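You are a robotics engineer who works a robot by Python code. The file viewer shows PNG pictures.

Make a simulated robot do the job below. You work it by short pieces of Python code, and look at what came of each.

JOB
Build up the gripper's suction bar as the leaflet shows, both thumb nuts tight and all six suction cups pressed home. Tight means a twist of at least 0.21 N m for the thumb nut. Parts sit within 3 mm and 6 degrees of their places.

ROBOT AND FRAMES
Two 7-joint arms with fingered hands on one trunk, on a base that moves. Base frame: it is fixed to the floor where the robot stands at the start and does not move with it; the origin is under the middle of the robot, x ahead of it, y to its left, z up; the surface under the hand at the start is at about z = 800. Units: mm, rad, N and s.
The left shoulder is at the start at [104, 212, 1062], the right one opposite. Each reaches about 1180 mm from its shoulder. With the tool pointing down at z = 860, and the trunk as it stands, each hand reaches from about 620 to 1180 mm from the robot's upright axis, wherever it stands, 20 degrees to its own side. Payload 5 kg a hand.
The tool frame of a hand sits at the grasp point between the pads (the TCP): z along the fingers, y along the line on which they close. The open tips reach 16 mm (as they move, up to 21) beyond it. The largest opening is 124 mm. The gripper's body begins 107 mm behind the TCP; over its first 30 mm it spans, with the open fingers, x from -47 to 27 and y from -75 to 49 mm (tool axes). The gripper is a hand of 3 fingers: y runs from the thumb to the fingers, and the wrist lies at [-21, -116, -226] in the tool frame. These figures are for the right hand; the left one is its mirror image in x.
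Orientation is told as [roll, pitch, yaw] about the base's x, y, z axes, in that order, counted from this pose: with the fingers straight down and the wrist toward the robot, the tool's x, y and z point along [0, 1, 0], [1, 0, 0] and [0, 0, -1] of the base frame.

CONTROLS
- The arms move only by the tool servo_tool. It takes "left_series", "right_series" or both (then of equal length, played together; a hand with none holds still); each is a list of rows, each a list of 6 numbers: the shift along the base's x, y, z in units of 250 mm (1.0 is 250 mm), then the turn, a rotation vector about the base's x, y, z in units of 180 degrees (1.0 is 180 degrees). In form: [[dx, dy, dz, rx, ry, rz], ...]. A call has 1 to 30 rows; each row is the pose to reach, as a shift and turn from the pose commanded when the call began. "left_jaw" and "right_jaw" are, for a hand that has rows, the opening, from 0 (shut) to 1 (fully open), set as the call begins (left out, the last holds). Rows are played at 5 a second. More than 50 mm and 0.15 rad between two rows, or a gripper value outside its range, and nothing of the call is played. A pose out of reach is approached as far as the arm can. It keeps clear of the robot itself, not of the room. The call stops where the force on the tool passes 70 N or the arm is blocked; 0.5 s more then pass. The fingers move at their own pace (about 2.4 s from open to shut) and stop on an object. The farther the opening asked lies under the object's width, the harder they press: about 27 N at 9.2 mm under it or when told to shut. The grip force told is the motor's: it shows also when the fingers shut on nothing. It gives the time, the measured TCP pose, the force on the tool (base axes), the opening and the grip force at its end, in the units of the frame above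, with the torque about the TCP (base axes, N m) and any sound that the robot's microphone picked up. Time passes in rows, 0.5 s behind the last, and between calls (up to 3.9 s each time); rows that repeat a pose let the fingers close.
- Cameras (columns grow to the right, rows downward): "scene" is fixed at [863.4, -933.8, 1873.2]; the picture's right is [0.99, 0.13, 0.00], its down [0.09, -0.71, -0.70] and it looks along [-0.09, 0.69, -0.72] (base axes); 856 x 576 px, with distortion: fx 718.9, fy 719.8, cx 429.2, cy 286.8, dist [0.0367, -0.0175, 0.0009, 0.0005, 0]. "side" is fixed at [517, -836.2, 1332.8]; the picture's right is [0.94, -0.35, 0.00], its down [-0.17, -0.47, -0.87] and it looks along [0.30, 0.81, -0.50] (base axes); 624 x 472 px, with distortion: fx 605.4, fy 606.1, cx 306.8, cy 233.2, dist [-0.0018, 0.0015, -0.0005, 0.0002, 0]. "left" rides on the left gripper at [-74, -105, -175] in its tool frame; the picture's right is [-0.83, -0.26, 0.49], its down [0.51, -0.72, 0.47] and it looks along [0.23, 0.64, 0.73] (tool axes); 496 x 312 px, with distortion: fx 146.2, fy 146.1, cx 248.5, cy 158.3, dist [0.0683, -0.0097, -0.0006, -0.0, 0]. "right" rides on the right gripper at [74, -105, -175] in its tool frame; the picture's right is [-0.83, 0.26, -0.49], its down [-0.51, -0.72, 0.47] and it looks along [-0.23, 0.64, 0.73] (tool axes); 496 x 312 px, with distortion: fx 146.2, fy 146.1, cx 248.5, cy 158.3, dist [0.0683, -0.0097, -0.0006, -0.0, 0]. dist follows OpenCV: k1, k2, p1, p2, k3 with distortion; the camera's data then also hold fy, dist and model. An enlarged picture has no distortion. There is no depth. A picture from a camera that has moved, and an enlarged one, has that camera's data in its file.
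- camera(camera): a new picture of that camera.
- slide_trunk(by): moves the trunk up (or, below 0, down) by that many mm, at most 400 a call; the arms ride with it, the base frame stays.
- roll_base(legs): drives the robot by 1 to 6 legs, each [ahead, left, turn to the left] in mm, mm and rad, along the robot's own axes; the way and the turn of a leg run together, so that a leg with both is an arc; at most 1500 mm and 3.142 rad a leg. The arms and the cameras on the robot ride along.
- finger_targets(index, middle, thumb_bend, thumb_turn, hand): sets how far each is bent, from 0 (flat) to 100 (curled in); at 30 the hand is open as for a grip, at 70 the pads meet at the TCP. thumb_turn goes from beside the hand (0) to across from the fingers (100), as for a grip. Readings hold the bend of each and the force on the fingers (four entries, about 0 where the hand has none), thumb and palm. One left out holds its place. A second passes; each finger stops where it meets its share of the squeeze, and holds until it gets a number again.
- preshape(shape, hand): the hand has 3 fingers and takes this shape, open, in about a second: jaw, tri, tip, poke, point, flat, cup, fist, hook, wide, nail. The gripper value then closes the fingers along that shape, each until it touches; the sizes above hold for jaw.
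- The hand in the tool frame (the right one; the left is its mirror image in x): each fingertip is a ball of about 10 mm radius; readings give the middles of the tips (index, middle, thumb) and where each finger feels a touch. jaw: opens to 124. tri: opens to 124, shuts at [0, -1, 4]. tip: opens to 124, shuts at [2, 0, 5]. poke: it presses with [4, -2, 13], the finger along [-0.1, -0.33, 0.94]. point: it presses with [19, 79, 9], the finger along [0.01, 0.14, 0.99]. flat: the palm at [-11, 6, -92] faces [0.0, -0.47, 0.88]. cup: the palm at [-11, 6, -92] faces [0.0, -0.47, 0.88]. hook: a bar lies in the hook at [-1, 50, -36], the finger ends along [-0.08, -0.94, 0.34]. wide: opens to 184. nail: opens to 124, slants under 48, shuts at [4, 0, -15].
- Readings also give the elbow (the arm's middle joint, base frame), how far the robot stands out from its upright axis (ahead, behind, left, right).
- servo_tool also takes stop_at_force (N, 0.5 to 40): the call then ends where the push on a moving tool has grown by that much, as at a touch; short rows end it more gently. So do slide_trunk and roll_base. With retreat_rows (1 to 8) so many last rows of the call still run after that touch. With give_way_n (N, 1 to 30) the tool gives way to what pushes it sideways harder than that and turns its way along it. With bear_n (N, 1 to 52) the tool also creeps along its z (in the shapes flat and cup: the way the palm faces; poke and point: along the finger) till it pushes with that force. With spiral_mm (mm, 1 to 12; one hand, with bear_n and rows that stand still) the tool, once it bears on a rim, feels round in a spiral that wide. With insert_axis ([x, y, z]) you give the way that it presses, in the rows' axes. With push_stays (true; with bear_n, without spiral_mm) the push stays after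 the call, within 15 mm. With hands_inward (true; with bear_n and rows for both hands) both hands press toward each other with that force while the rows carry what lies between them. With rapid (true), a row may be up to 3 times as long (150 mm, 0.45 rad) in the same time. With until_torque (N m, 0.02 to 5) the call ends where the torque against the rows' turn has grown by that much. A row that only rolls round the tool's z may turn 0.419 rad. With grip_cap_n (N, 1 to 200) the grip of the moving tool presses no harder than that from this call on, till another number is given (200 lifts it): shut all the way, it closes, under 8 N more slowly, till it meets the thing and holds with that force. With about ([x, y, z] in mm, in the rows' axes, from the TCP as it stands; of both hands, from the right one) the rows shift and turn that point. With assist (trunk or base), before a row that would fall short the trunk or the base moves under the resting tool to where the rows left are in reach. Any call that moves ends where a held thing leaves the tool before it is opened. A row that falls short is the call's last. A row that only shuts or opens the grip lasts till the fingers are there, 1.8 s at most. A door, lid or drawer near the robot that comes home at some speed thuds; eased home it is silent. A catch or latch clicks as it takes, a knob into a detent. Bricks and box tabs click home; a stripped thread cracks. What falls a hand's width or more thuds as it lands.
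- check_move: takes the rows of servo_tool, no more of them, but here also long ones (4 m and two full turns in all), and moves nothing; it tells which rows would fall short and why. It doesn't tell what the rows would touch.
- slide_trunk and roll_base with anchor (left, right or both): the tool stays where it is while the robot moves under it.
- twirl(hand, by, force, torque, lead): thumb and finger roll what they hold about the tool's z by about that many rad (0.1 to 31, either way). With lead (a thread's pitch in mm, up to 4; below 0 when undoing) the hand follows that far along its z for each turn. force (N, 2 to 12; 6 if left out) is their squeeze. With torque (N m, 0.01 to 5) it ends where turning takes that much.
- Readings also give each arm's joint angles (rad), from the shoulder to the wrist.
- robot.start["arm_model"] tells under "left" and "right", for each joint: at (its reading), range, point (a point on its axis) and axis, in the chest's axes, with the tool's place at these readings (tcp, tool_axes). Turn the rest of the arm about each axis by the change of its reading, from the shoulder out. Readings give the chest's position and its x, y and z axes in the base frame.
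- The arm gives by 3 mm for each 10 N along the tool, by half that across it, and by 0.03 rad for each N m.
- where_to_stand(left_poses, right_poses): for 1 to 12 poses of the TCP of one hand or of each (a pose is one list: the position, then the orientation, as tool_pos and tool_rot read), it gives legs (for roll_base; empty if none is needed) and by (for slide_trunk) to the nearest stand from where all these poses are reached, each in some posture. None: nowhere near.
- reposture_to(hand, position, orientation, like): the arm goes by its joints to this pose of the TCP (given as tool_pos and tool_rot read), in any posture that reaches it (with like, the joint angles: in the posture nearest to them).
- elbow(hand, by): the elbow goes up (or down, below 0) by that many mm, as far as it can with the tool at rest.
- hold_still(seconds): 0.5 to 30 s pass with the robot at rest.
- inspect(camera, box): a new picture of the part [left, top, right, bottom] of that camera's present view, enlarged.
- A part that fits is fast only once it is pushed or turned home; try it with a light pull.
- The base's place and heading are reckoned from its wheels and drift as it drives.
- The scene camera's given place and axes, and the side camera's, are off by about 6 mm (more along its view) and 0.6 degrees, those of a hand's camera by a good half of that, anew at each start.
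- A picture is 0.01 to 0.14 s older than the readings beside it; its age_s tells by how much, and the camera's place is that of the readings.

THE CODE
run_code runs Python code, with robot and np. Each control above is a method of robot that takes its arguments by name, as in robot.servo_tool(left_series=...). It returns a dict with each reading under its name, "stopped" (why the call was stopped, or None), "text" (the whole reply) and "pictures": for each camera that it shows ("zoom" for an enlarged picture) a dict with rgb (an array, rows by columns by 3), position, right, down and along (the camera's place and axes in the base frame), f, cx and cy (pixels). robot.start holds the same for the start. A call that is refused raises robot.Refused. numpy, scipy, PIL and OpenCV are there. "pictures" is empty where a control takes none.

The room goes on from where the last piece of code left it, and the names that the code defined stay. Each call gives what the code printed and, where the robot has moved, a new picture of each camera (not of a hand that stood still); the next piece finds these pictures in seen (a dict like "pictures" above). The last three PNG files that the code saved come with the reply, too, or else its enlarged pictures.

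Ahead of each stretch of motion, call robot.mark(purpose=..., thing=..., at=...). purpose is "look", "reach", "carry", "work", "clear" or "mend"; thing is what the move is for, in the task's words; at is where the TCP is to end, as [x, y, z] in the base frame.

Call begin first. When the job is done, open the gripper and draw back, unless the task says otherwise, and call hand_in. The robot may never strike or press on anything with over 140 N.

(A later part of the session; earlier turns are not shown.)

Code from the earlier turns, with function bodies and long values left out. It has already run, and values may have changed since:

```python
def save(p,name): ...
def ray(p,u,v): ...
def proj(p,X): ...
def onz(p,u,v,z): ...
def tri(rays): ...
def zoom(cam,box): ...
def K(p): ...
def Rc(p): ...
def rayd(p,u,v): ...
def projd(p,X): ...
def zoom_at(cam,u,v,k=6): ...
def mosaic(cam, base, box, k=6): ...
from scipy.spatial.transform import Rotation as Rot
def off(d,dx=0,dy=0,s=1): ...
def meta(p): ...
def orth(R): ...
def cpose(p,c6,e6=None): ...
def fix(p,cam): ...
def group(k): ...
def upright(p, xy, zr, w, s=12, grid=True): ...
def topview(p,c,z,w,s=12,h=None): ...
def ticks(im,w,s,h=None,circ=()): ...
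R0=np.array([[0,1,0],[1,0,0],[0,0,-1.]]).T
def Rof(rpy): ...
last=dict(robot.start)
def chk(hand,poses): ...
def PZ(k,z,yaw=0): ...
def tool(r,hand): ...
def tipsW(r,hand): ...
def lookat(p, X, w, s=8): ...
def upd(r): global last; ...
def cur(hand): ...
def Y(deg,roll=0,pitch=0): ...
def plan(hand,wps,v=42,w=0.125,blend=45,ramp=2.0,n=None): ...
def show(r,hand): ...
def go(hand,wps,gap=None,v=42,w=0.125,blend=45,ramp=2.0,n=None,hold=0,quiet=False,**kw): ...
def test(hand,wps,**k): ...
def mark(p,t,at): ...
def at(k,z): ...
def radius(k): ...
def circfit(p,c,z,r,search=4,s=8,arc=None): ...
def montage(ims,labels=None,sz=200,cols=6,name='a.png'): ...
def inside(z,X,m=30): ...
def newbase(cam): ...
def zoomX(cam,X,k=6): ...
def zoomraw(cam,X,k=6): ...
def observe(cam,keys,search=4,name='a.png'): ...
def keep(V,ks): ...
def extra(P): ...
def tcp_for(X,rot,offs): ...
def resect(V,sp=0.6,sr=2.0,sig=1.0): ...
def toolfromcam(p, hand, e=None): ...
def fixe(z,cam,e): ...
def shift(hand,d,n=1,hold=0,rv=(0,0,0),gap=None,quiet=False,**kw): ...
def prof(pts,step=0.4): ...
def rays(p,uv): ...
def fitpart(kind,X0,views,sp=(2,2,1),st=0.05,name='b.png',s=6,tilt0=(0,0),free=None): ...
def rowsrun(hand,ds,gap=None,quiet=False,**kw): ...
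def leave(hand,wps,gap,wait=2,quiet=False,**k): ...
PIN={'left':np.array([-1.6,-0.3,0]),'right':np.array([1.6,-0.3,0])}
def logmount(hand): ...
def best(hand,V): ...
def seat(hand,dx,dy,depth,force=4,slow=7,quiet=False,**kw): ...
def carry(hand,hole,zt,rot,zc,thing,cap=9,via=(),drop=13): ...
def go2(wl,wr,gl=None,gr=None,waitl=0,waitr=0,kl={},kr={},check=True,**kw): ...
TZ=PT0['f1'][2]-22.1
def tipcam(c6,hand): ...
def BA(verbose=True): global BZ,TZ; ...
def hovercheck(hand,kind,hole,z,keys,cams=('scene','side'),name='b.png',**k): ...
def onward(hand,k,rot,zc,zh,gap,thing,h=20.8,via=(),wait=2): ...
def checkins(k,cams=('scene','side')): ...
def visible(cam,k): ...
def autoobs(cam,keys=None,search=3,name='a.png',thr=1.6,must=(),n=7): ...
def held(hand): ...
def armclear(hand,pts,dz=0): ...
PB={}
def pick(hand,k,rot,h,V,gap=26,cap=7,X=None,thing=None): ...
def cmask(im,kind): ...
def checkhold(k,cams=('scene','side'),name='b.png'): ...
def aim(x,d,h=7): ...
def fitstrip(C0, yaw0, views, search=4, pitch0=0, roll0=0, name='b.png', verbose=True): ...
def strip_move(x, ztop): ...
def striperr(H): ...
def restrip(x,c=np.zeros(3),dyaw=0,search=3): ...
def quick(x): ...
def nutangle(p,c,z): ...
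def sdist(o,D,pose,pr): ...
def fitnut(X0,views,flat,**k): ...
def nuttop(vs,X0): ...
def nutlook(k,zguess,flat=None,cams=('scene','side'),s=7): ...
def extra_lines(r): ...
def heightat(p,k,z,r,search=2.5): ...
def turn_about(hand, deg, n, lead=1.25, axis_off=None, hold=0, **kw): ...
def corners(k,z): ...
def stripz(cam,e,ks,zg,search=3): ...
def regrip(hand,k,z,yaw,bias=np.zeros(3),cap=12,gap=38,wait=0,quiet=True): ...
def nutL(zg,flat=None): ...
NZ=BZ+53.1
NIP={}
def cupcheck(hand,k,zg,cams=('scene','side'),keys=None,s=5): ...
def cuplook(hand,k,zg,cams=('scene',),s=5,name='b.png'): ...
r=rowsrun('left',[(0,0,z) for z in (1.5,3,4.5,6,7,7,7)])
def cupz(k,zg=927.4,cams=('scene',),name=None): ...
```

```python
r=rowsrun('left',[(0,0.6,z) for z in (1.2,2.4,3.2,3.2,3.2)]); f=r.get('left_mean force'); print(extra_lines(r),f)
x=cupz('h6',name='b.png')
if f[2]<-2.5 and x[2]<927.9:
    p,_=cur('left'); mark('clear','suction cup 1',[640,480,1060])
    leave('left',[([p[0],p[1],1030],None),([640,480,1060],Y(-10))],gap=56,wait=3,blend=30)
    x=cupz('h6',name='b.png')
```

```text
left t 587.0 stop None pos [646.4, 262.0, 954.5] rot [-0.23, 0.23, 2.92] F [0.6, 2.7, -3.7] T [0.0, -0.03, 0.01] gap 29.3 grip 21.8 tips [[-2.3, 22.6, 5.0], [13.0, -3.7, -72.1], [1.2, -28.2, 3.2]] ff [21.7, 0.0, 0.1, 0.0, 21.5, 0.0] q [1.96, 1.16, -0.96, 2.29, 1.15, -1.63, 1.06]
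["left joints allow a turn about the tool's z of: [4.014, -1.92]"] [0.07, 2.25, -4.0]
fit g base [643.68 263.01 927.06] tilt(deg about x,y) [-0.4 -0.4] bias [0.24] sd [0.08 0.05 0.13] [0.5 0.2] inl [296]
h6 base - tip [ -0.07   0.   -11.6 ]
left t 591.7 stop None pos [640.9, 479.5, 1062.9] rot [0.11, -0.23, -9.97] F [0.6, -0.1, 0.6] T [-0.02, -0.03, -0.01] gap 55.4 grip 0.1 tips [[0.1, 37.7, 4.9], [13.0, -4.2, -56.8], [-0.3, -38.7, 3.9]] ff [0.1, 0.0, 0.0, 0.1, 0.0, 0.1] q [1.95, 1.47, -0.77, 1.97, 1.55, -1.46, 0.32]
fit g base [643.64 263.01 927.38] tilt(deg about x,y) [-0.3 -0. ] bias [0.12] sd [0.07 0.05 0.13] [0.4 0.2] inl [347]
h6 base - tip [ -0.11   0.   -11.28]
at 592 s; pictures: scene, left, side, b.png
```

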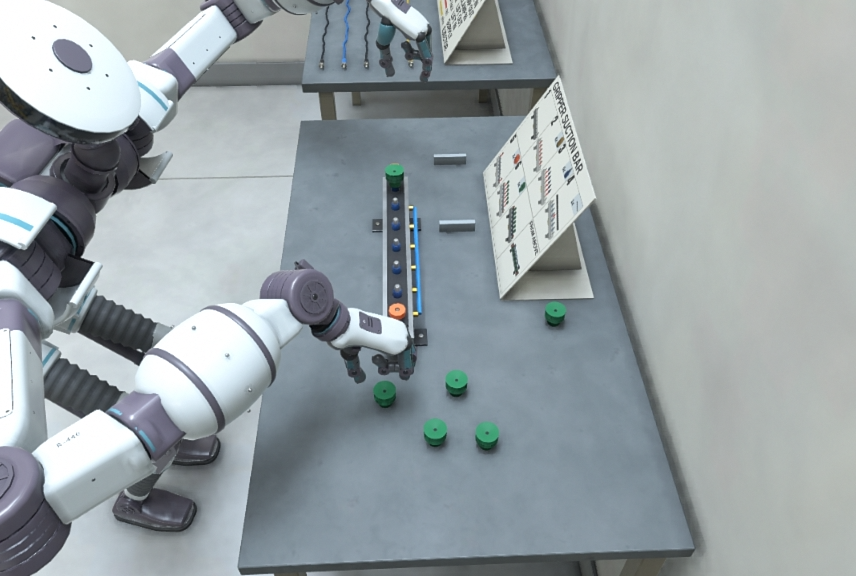

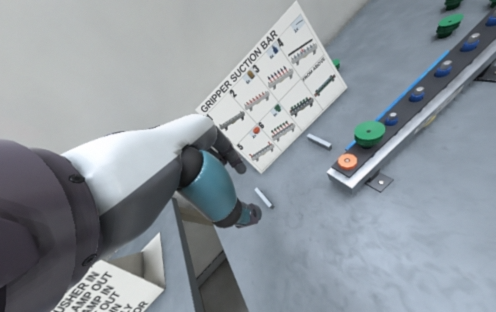

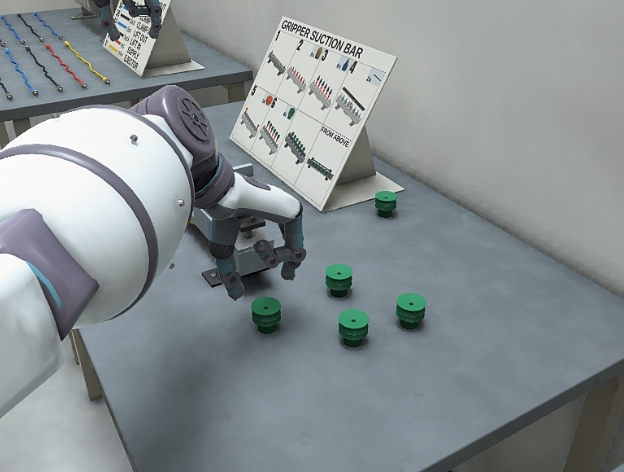

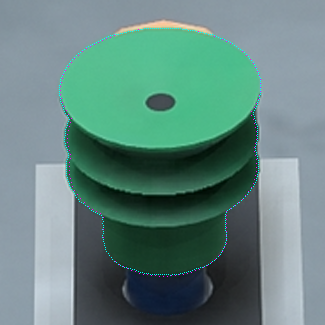

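```python
VR=autoobs('right',must=['g1'],n=4,name='a.png')
r=pick('right','g1',Y(12),26.3,VR,gap=52,X=PB['g1'],thing='suction cup 2'); assert 26<last['right_finger_gap']<40
carry('right','h5',NZ+6+26.8,Y(16),995,'suction cup 2',cap=22,drop=17)
V,x,d=cupcheck('right','h5',NZ+6)
```

```text
['g1 [1.1 0.2]', 'sR [1.7 0.9]', 'oR [0.9 0.6]', 'g2 [1.5 0.5]', 'g5 [1.8 1.1]']
e [-0.64 -0.36 -0.73  0.43 -0.12 -0.25] res [0.  0.9 0.3 0.2 0.4]
tool by cam [ 694.15 -202.28  882.44] read [ 695.  -203.2  882.4]
d [ 2.400e+00  3.000e-02 -5.576e+01]
right t 595.2 stop None pos [696.0, -202.2, 825.1] rot [0.23, -0.06, 12.38] F [-0.3, 0.3, -0.4] T [-0.02, 0.01, 0.04] gap 33.8 grip 6.4 tips [[1.4, 24.2, 5.2], [-12.6, -5.0, -67.9], [-0.5, -29.7, 3.5]] ff [6.3, 0.0, 0.0, 0.1, 6.4, 0.1] q [2.37, 1.09, -1.78, 2.19, -2.11, 1.08, -2.1]
[[0.2, 16.9, 5.2], None, [-0.2, -20.1, 3.0]]
right t 599.2 stop None pos [655.4, 199.2, 972.1] rot [-0.23, 0.0, 15.87] F [0.7, 0.6, 0.8] T [-0.02, -0.03, 0.0] gap 31.7 grip 22.5 tips [[2.3, 24.1, 4.9], [-13.5, -3.7, -70.1], [-0.2, -28.0, 3.6]] ff [19.9, 0.1, 0.1, 0.0, 20.0, 0.0] q [2.59, 0.24, -1.65, 1.92, -1.88, 1.36, -1.68]
[655.2 201.5 971.5] [[1.1, 17.6, 5.0], None, [-0.3, -19.9, 2.9]]
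['oL [ 0.4 -1. ]', 'oR [ 0.7 -1.1]', 'sL [ 0.2 -0.7]', 'sR [ 0.8 -1. ]', 'g2 [ 1.  -1.1]', 'g3 [ 1.1 -1.4]', 'g4 [-5.9  5.4]']
drop g4 8.5
e [-0.3   0.54  0.14  0.03  0.48 -1.14] res [0.5 0.3 0.  0.1 0.1 0.2]
fit g base [654.53 200.05 947.4 ] tilt(deg about x,y) [-0.   0.7] bias [0.17 0.09 0.37] sd [0.06 0.11 0.05] [0.2 0.1] inl [208, 251, 168]
base - tip [ 0.58 -1.72  8.74]
tool by cam [655.34 200.11 971.77] read [655.4 199.2 972.1]
at 599 s; pictures: scene, right, side, a.png, b.png
```

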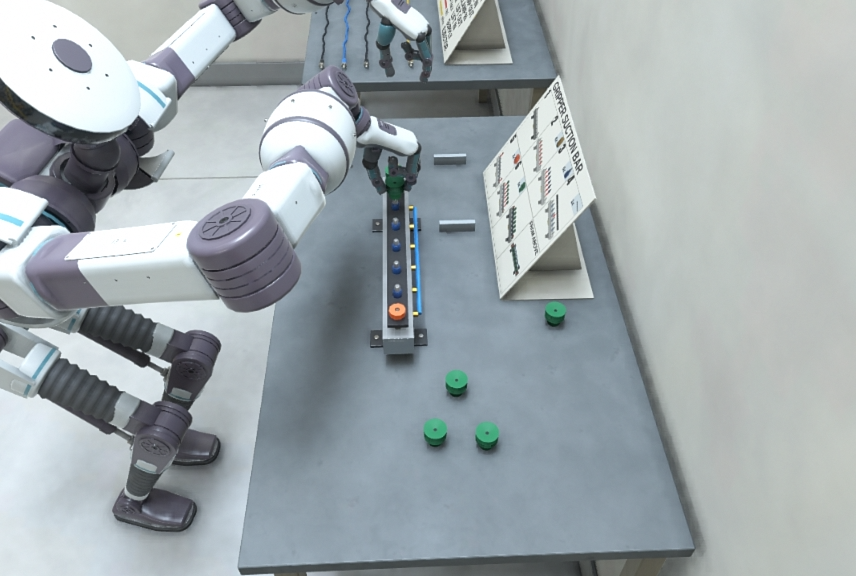

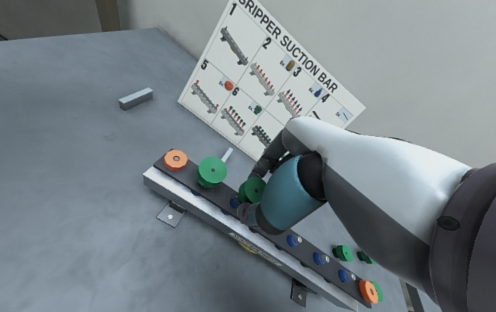

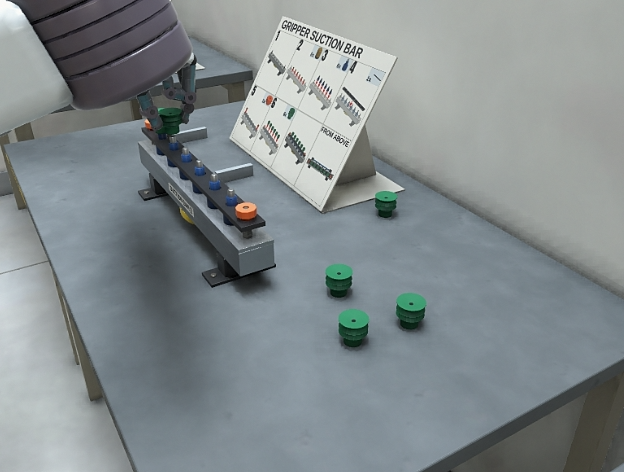

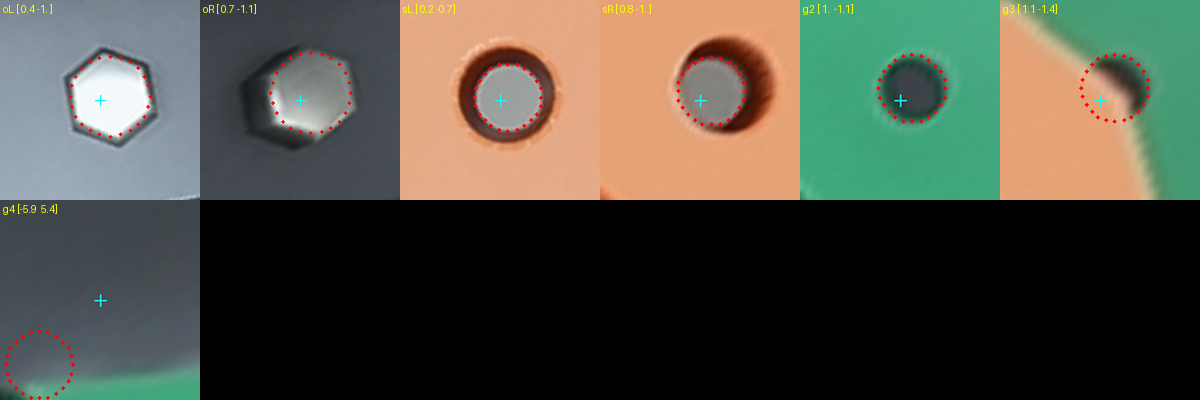

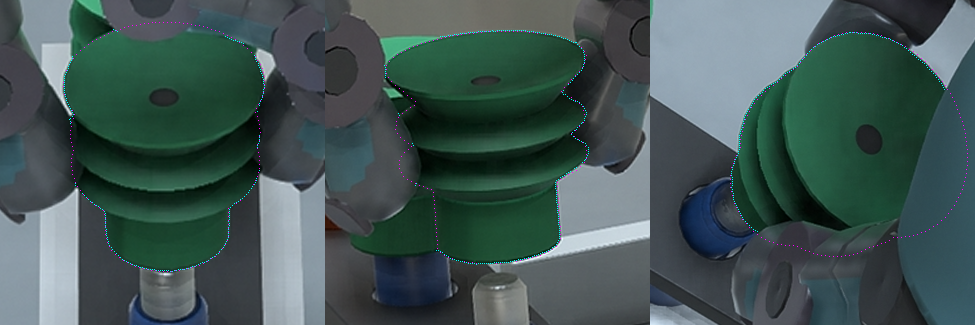

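```python
import inspect as _i
p,_=cur('right')
mark('carry','suction cup 2',p+[-d[0],-d[1],-d[2]-10])
zs=[2.5,5.5,8.5,11,13.5,16,d[2]+10]
r=rowsrun('right',[(-d[0]*min(1,(i+1)/2),-d[1]*min(1,(i+1)/2),-z) for i,z in enumerate(zs)],stop_at_force=6)
print(extra_lines(r))
xx=cupz('h5',zg=929,name='b.png')
```

```text
right t 601.0 stop None pos [656.0, 202.9, 953.2] rot [-0.11, 0.06, 15.87] F [-2.0, -2.0, 1.6] T [-0.02, 0.04, -0.04] gap 31.4 grip 22.0 tips [[2.3, 24.1, 4.9], [-13.5, -3.7, -70.1], [-0.2, -28.0, 3.6]] ff [18.8, 0.0, 0.0, 0.0, 21.8, 0.0] q [2.57, 0.24, -1.67, 1.92, -1.9, 1.35, -1.66]
["right joints allow a turn about the tool's z of: [5.061, -1.047]"]
fit g base [654.47 201.77 929.94] tilt(deg about x,y) [-1.7  0.3] bias [0.19] sd [0.08 0.05 0.16] [0.5 0.2] inl [229]
h5 base - tip [ 0.51  0.   -8.72]
at 601 s; pictures: scene, right, side, b.png
```

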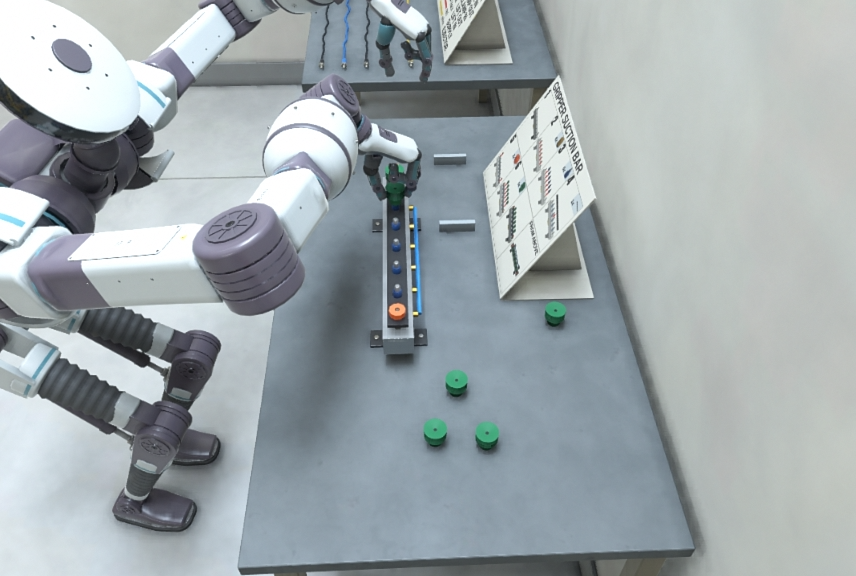

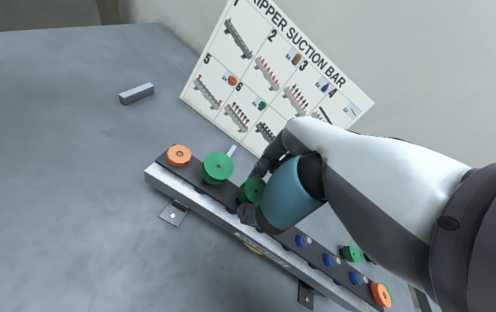

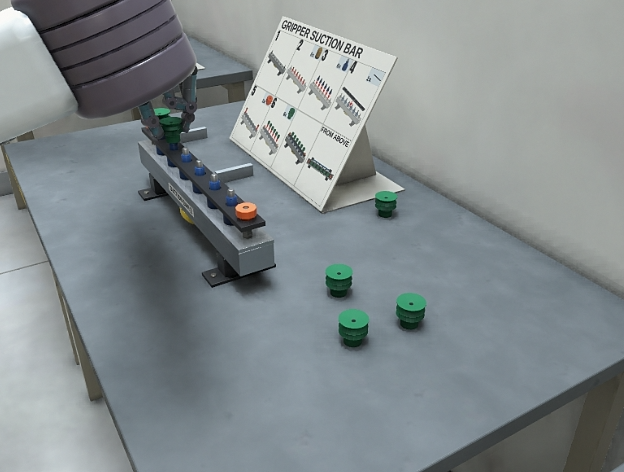

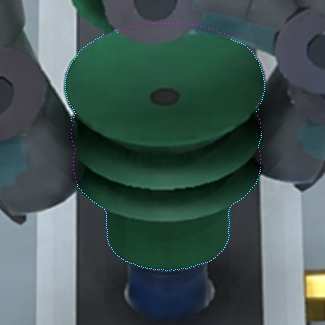

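```python
p,_=cur('right')
mark('work','suction cup 2',p+[0,0,-12])
r=rowsrun('right',[(0,0,0)]*6,bear_n=20)
print(extra_lines(r))
xx=cupz('h5',name='b.png')
```

```text
right t 602.4 stop None pos [655.4, 203.1, 949.2] rot [0.11, -0.23, 15.81] F [-2.3, -5.1, 18.6] T [0.02, 0.06, -0.06] gap 32.0 grip 22.0 tips [[2.6, 23.0, 5.4], [-13.5, -3.7, -70.1], [-0.5, -28.3, 3.3]] ff [20.2, 0.0, 0.0, 0.0, 24.6, 0.0] q [2.56, 0.24, -1.67, 1.92, -1.92, 1.35, -1.65]
["right joints allow a turn about the tool's z of: [5.061, -1.047]", 'heard: snap']
fit g base [654.14 201.77 927.64] tilt(deg about x,y) [-0.2  0.1] bias [0.18] sd [0.08 0.05 0.16] [0.5 0.2] inl [228]
h5 base - tip [  0.19   0.   -11.02]
at 602 s; pictures: scene, right, side, b.png
```

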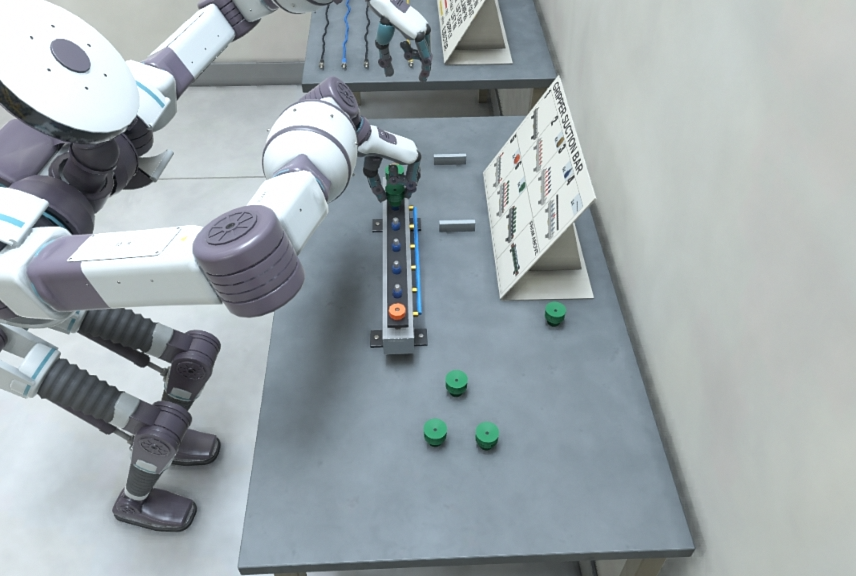

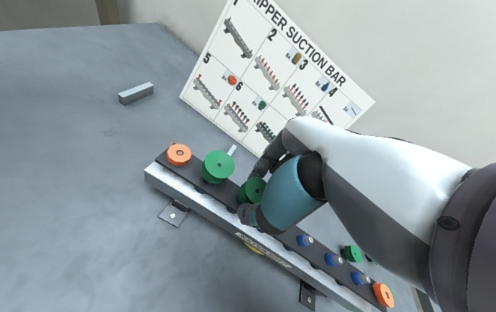

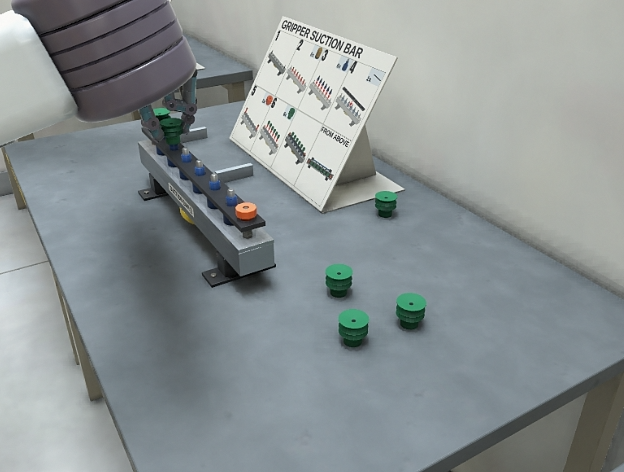

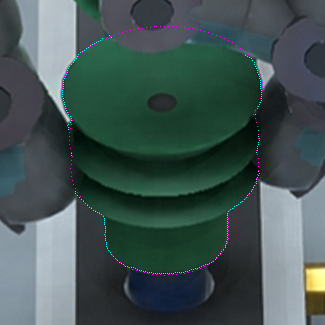

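```python
p,_=cur('right')
mark('work','suction cup 2',p+[0,0,6])
r=rowsrun('right',[(0,-.3,4),(0,-.6,8),(0,-1,11),(0,-1,12.4),(0,-1,12.4),(0,-1,12.4)])
print(r.get('right_mean force'),extra_lines(r))
xx=cupz('h5',name='b.png')
```

```text
right t 603.7 stop None pos [655.3, 202.5, 951.6] rot [-0.11, 0.06, 15.87] F [-3.7, -0.9, -3.6] T [0.0, -0.04, -0.03] gap 31.3 grip 22.1 tips [[2.6, 23.0, 5.4], [-13.5, -3.7, -70.1], [-0.2, -28.0, 2.9]] ff [19.1, 0.1, 0.0, 0.0, 22.2, 0.0] q [2.56, 0.24, -1.67, 1.92, -1.91, 1.35, -1.66]
[-2.69, -1.09, -3.61] ["right joints allow a turn about the tool's z of: [5.061, -1.047]"]
fit g base [654.17 201.77 927.7 ] tilt(deg about x,y) [-0.1  0.3] bias [0.16] sd [0.08 0.05 0.16] [0.5 0.2] inl [225]
h5 base - tip [  0.22   0.   -10.96]
at 604 s; pictures: scene, side, b.png
```

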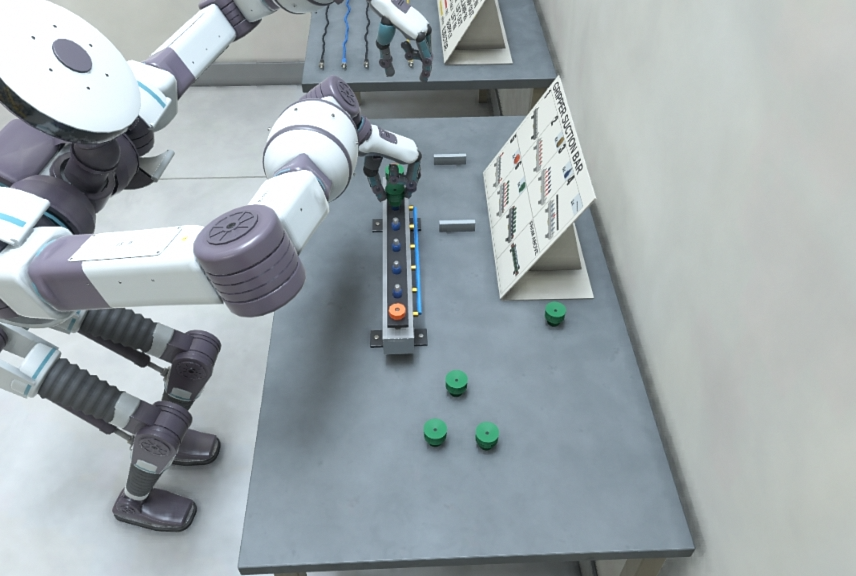

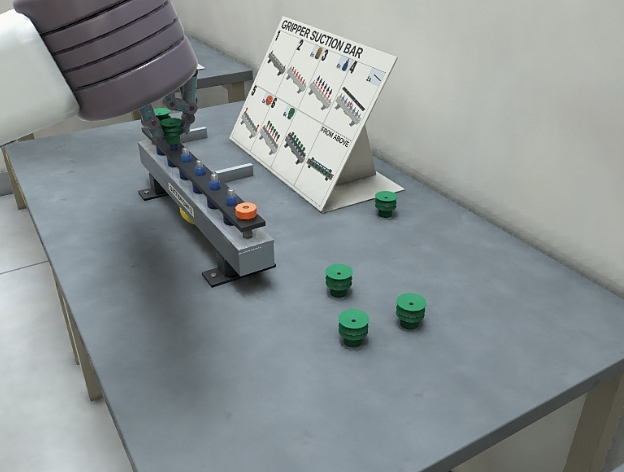

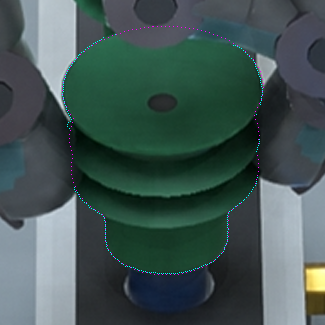

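```python
import cv2
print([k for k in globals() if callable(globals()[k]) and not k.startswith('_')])
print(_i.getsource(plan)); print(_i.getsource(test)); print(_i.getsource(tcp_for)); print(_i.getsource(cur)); print(PIN)
def _ray(pic,u,v,dist):
    K=np.array([[pic['f'],0,pic['cx']],[0,pic.get('fy',pic['f']),pic['cy']],[0,0,1.]])
    n=cv2.undistortPoints(np.array([[[u,v]]],float),K,np.array(dist))[0,0]
    dd=np.array(pic['right'])*n[0]+np.array(pic['down'])*n[1]+np.array(pic['along'])
    return np.array(pic['position']),dd/np.linalg.norm(dd)
def _tri(a,b):
    rs=[_ray(seen['scene'],*a,[0.0367,-0.0175,0.0009,0.0005,0]),_ray(seen['side'],*b,[-0.0018,0.0015,-0.0005,0.0002,0])]
    A=sum(np.eye(3)-np.outer(dd,dd) for o,dd in rs); B=sum((np.eye(3)-np.outer(dd,dd))@o for o,dd in rs)
    return np.linalg.solve(A,B)
LF=np.array([_tri((501,297),(323,211)),_tri((596,198),(397,56)),_tri((559,76),(281,16)),_tri((484,172),(230,140))])
print(LF.round(0)); print(_tri((555,310),(386,197)),_tri((593,297),(405,189)))
```

```text
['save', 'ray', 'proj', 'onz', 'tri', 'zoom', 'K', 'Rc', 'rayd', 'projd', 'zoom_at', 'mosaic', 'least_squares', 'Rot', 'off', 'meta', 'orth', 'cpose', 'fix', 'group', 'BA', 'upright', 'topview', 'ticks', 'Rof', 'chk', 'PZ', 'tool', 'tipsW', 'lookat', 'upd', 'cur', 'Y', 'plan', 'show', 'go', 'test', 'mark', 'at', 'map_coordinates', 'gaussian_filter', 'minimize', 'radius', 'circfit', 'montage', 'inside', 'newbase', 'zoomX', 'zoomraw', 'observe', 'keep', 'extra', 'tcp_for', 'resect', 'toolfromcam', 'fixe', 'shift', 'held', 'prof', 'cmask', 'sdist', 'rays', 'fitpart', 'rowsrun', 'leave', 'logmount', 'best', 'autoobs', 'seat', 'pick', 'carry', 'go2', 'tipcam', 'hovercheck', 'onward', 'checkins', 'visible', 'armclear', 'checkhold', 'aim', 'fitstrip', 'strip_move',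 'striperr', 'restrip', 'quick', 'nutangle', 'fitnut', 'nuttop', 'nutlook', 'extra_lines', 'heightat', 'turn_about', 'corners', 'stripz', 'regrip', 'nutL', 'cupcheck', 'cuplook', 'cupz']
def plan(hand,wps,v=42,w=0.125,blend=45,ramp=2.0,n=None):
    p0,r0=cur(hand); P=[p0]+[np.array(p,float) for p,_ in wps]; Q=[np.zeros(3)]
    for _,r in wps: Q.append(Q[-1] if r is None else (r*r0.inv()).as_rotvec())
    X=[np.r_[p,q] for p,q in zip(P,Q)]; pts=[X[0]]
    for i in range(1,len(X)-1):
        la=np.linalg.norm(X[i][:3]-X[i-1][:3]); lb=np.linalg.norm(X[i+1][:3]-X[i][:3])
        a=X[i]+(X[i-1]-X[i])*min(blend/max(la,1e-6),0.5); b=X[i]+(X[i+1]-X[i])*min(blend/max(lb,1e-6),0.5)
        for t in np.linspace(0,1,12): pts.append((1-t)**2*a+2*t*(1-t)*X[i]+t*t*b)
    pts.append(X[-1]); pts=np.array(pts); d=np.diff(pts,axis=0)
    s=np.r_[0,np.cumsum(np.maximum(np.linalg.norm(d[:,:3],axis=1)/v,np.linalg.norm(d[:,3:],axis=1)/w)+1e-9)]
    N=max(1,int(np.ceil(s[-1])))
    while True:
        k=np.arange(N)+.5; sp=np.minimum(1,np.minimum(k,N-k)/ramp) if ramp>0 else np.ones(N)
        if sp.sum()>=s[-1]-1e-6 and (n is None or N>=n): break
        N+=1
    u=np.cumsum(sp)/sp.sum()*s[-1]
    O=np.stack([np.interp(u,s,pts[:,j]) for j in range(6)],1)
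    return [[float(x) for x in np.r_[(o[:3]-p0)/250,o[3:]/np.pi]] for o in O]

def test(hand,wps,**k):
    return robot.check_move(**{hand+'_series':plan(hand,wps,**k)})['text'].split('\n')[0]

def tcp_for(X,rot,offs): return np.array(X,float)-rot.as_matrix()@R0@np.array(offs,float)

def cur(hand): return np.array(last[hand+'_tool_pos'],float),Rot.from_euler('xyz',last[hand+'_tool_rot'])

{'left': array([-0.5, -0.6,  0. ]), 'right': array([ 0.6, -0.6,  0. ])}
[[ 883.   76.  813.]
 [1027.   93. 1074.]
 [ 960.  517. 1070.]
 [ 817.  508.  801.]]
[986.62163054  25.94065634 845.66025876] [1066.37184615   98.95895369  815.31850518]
at 604 s; pictures: none, as the robot has not moved
```

```python
def lfpts(n=40):
    a,b,c,e=LF
    return np.array([(1-u)*((1-v)*a+v*b)+u*((1-v)*e+v*c) for u in np.linspace(0,1,n+20) for v in np.linspace(0,1,n)])
LP=lfpts()
def handclear(hand,wps,P=LP,**k):
    p0,r0=cur(hand); out=[]
    for row in plan(hand,wps,**k):
        p=p0+np.array(row[:3])*250; R=(Rot.from_rotvec(np.array(row[3:])*np.pi)*r0).as_matrix()@R0
        L=(P-p)@R
        def box(lo,hi): return np.linalg.norm(np.maximum(0,np.maximum(np.array(lo)-L,L-np.array(hi))),axis=1).min()
        out.append((p.round(0).tolist(),round(box([-37,-83,-107],[31,80,16])),round(box([-47,-110,-180],[35,49,-107])),round(np.linalg.norm(L-[74,-105,-175],axis=1).min()),round(np.linalg.norm(L-[-21,-116,-226],axis=1).min())))
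    return out
rot=Y(22); tg=tcp_for(at('g5',TZ+26.3),rot,PIN['right']); p,_=cur('right')
wp=[([p[0],p[1],1003],None),([850,0,990],Y(20)),([tg[0],tg[1]-4,935],rot),([tg[0],tg[1],880],rot)]
for o in handclear('right',wp+[(tg,rot)]): print(o)
print(robot.check_move(right_series=plan('right',wp+[(tg,rot)],ramp=0))['text'])
print(last['right_elbow'])
```

```text
([655.0, 202.0, 962.0], 173, 258, 438, 461)
([659.0, 199.0, 991.0], 184, 269, 450, 473)
([685.0, 171.0, 1001.0], 169, 254, 435, 458)
([713.0, 142.0, 999.0], 147, 232, 414, 436)
([742.0, 113.0, 997.0], 125, 210, 393, 414)
([770.0, 83.0, 995.0], 104, 189, 372, 392)
([798.0, 54.0, 993.0], 85, 171, 351, 373)
([827.0, 25.0, 991.0], 69, 155, 329, 357)
([862.0, 7.0, 984.0], 43, 127, 298, 332)
([900.0, 8.0, 971.0], 20, 90, 259, 297)
([938.0, 15.0, 957.0], 17, 51, 220, 260)
([975.0, 21.0, 941.0], 20, 20, 180, 223)
([996.0, 26.0, 908.0], 27, 16, 145, 193)
([996.0, 28.0, 867.0], 31, 17, 125, 176)
([996.0, 28.0, 837.0], 36, 21, 111, 165)
([996.0, 28.0, 827.0], 37, 23, 106, 161)
every row is in reach
right fingertips at the last pose, as now bent (base frame): [[1018.0, 38.0, 823.0], [999.0, 15.0, 899.0], [971.0, 17.0, 825.0]]
[548.0, -292.3, 1220.0]
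at 604 s; pictures: scene, side
```

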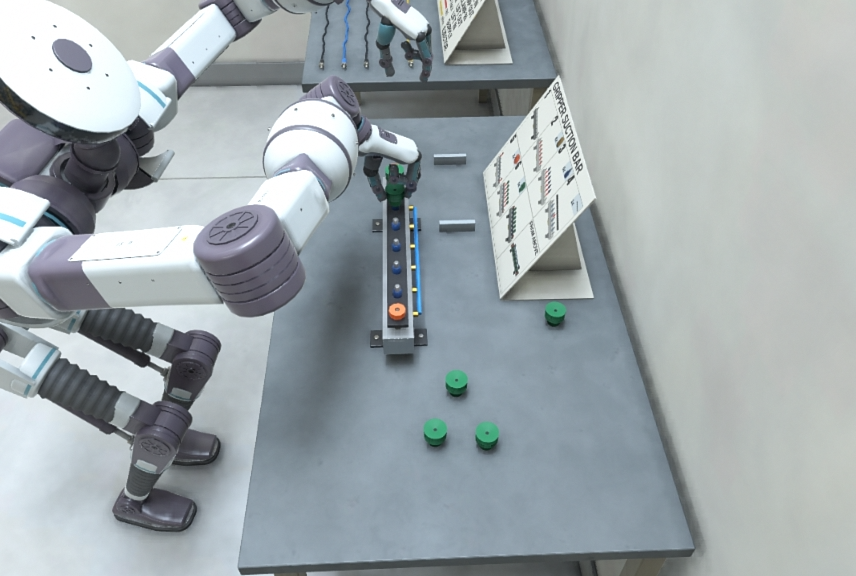

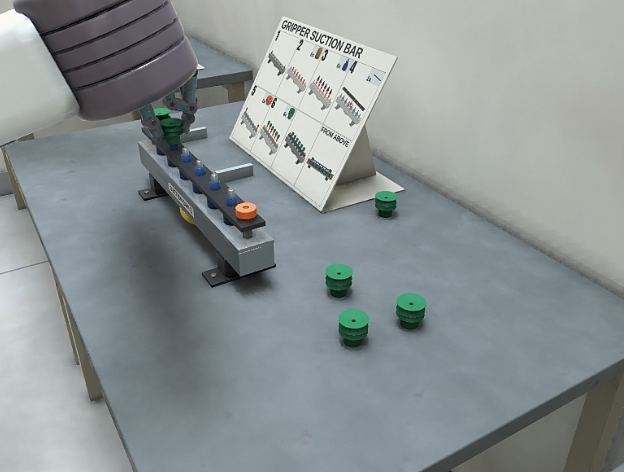

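```python
for yw in (5,10,15,25):
    rot=Y(yw); tg=tcp_for(at('g5',TZ+26.3),rot,PIN['right']); p,_=cur('right')
    wp=[([p[0],p[1],1005],None),([860,-15,990],rot),([tg[0]-3,tg[1]-14,915],rot),([tg[0],tg[1]-4,880],rot)]
    o=handclear('right',wp+[(tg,rot)]); print(yw,[(a[1],a[2]) for a in o][7:],test('right',wp+[(tg,rot)],ramp=0))
```

```text
5 [(68, 154), (59, 132), (55, 101), (51, 66), (46, 44), (39, 37), (30, 28), (28, 25), (27, 24)] every row is in reach
10 [(70, 156), (56, 133), (49, 101), (45, 65), (43, 40), (40, 34), (34, 27), (32, 26), (32, 25)] every row is in reach
15 [(71, 158), (54, 135), (42, 102), (39, 65), (37, 37), (38, 30), (35, 25), (34, 25), (35, 25)] every row is in reach
25 [(73, 158), (55, 140), (32, 106), (26, 67), (24, 34), (33, 23), (34, 18), (37, 21), (38, 22)] every row is in reach
at 604 s; pictures: scene, side
```

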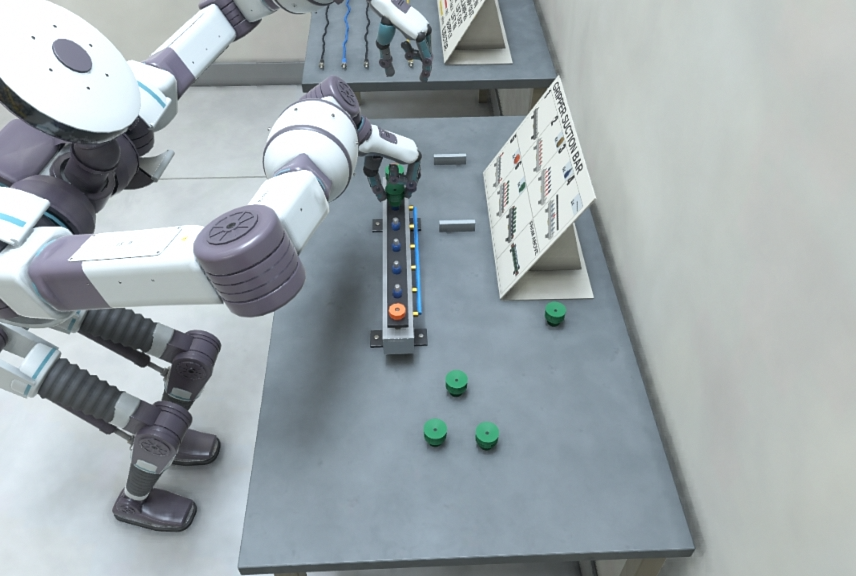

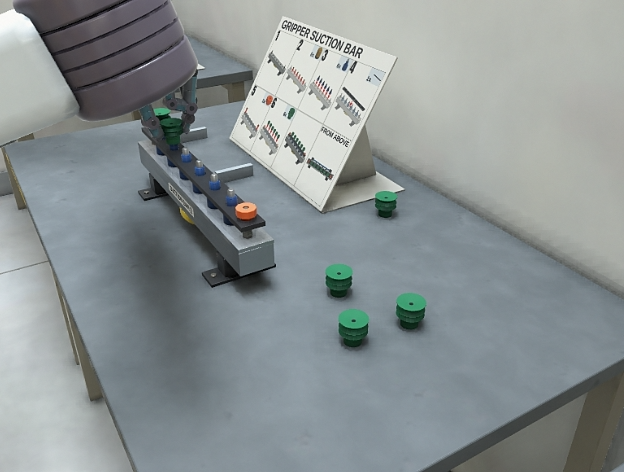

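```python
rot=Y(13); tg=tcp_for(at('g5',TZ+26.3),rot,PIN['right']); p,_=cur('right')
wp=[([p[0],p[1],1008],None),([860,-15,990],rot),([tg[0]-3,tg[1]-14,915],rot),([tg[0],tg[1]-4,880],rot)]
mark('reach','suction cup 3',tg)
r=leave('right',wp,gap=56,wait=3)
print(extra_lines(r))
VR=autoobs('right',must=['g5'],n=4)
xx=cupz('h5',cams=('scene','side')); xx=cupz('h6',cams=('scene','side'))
```

```text
right t 609.3 stop None pos [997.2, 24.5, 882.0] rot [-0.11, 0.0, 13.41] F [-0.9, -0.3, -0.2] T [0.01, -0.01, 0.01] gap 56.5 grip 0.1 tips [[-0.2, 37.6, 5.6], [-13.2, -3.1, -56.8], [-0.5, -39.7, 3.1]] ff [0.1, 0.0, 0.0, 0.0, 0.0, 0.0] q [2.35, 0.31, -1.71, 1.16, -1.83, 1.02, -2.42]
["right joints allow a turn about the tool's z of: [1.571, -0.349]"]
['g5 [0.1 0.4]']
e [-0.05 -0.22  0.02  0.46 -0.38  0.15] res [0.2]
fit g base [654.2  201.77 927.93] tilt(deg about x,y) [0.1 0.1] bias [0.06 0.  ] sd [0.08 0.05 0.16] [0.5 0.2] inl [281, 0]
h5 base - tip [  0.25   0.   -10.73]
fit g base [643.61 263.01 927.3 ] tilt(deg about x,y) [-0.5 -0. ] bias [0.11 0.  ] sd [0.1  0.05 0.18] [0.6 0.2] inl [264, 0]
h6 base - tip [ -0.13  -0.   -11.35]
at 609 s; pictures: scene, right, side, a.png
```

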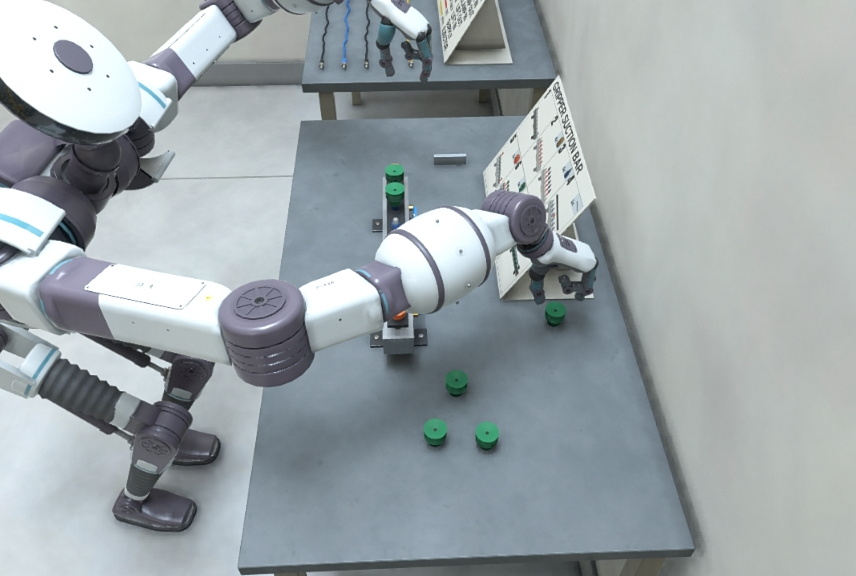

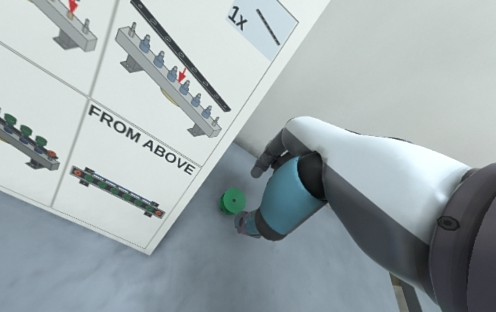

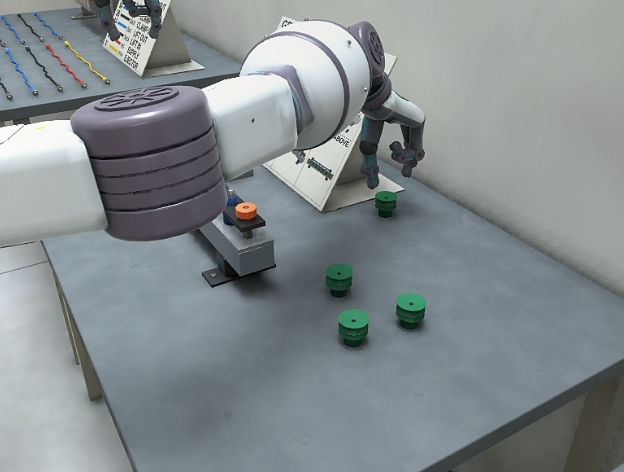

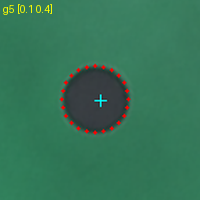

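```python
armclear('right',[np.array([704.6,-94.5,930]),NIP['h1'],NIP['h2'],LF[1]],dz=-55)
r=pick('right','g5',Y(13),26.3,VR,gap=52,X=PB['g5'])
print(extra_lines(r))
```

```text
elbow [ 566.7 -325.6 1063.8] wrist [ 889.  -22. 1053.] [(0.59, 147.0), (0.66, 166.0), (0.73, 206.0), (1.0, 181.0)]
tool by cam [998.18  22.94 883.02] read [997.2  24.5 882. ]
d [ -1.95   5.16 -56.05]
right t 612.6 stop None pos [997.3, 28.6, 823.9] rot [0.0, 0.0, 12.89] F [0.7, -0.7, -0.3] T [0.01, 0.0, 0.02] gap 34.6 grip 7.1 tips [[0.8, 25.7, 4.4], [-12.2, -3.9, -67.6], [0.7, -26.6, 4.6]] ff [6.3, 0.0, 0.0, 0.0, 6.3, 0.1] q [2.3, 0.31, -1.74, 1.17, -1.89, 0.97, -2.36]
[[1.6, 19.2, 4.0], None, [1.4, -18.1, 2.8]]
["right joints allow a turn about the tool's z of: [1.571, -0.349]"]
at 613 s; pictures: scene, right, side
```

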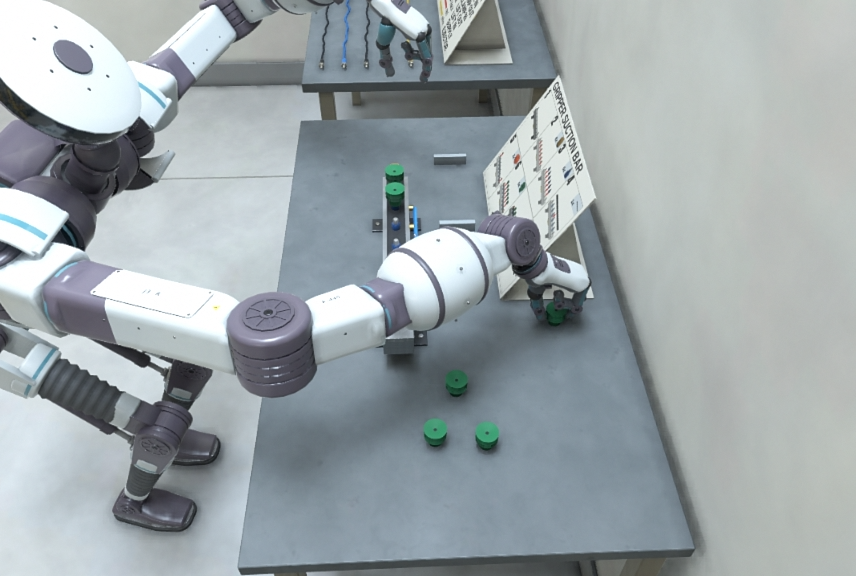

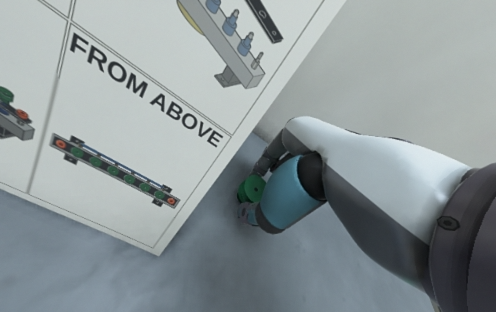

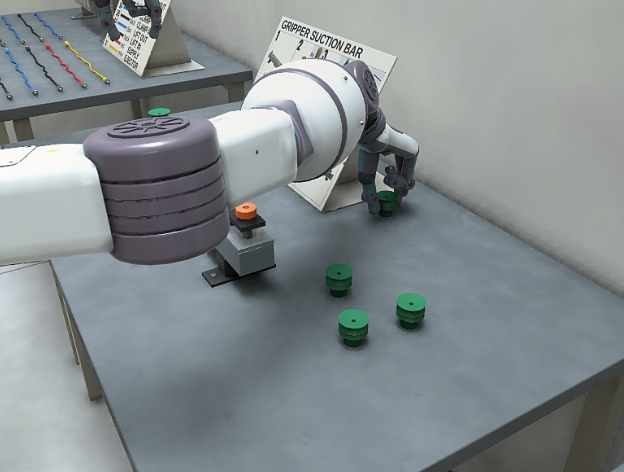

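```python
rot=Y(13); h=held('right'); tgt=tcp_for(at('h4',NZ+6+25.5),rot,[h[0],h[1],0]); p,_=cur('right')
wp=[([p[0]-2,p[1]-10,895],None),([855,-12,985],rot),([tgt[0],tgt[1],1000],rot),(tgt,rot)]
o=handclear('right',wp,v=36); print([(a[0],a[1],a[2]) for a in o])
t=test('right',wp,v=36); assert 'every row' in t,t
assert min(min(a[1],a[2]) for a in o)>20
mark('carry','suction cup 3',tgt-[0,0,17])
r=go('right',wp,gap=0,grip_cap_n=22,v=36); print(tgt.round(1), r.get('right_touch'))
V,x,d=cupcheck('right','h4',NZ+6)
```

```text
[([997.0, 27.0, 833.0], 34, 26), ([996.0, 24.0, 859.0], 36, 28), ([987.0, 18.0, 892.0], 37, 30), ([962.0, 11.0, 916.0], 37, 33), ([933.0, 5.0, 935.0], 37, 51), ([904.0, -1.0, 953.0], 40, 81), ([874.0, -6.0, 971.0], 45, 113), ([843.0, 2.0, 984.0], 59, 142), ([814.0, 21.0, 988.0], 77, 164), ([786.0, 43.0, 990.0], 97, 184), ([759.0, 65.0, 993.0], 117, 204), ([731.0, 87.0, 995.0], 138, 224), ([704.0, 108.0, 997.0], 160, 246), ([677.0, 130.0, 996.0], 181, 267), ([665.0, 140.0, 979.0], 182, 267), ([665.0, 140.0, 970.0], 177, 263)]
right t 616.4 stop None pos [661.8, 139.5, 972.6] rot [-0.11, 0.0, 12.89] F [0.0, -0.9, -0.1] T [0.0, 0.03, 0.01] gap 33.6 grip 21.9 tips [[0.8, 25.7, 4.4], [-11.7, -1.7, -70.7], [0.5, -26.3, 3.2]] ff [19.6, 0.0, 0.0, 0.0, 19.6, 0.0] q [2.58, 0.36, -1.65, 2.0, -1.88, 1.39, -1.67]
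[665.  139.6 970.2] [[1.2, 20.0, 3.9], None, [0.6, -17.9, 3.3]]
['oL [-1.2  0.6]', 'oR [-0.5  0.9]', 'sL [-1.1  1. ]', 'sR [-0.3  1.1]', 'g1 [2.9 2.2]', 'g2 [-0.5  1.7]', 'g3 [-0.3  1.8]', 'g4 [-0.1 -1. ]']
drop g1 10.2
drop g4 4.1
e [ 0.55 -0.41 -0.23  0.28 -2.39 -1.39] res [0.6 0.2 0.7 0.2 0.  0.1]
fit g base [665.16 139.51 946.23] tilt(deg about x,y) [-3.  -2.6] bias [ 0.31 -0.36 -0.62] sd [0.14 0.24 0.11] [0.5 0.3] inl [67, 21, 89]
base - tip [ 0.53 -0.88  7.58]
tool by cam [661.93 140.52 973.6 ] read [661.8 139.5 972.6]
at 616 s; pictures: scene, right, side, a.png, b.png
```

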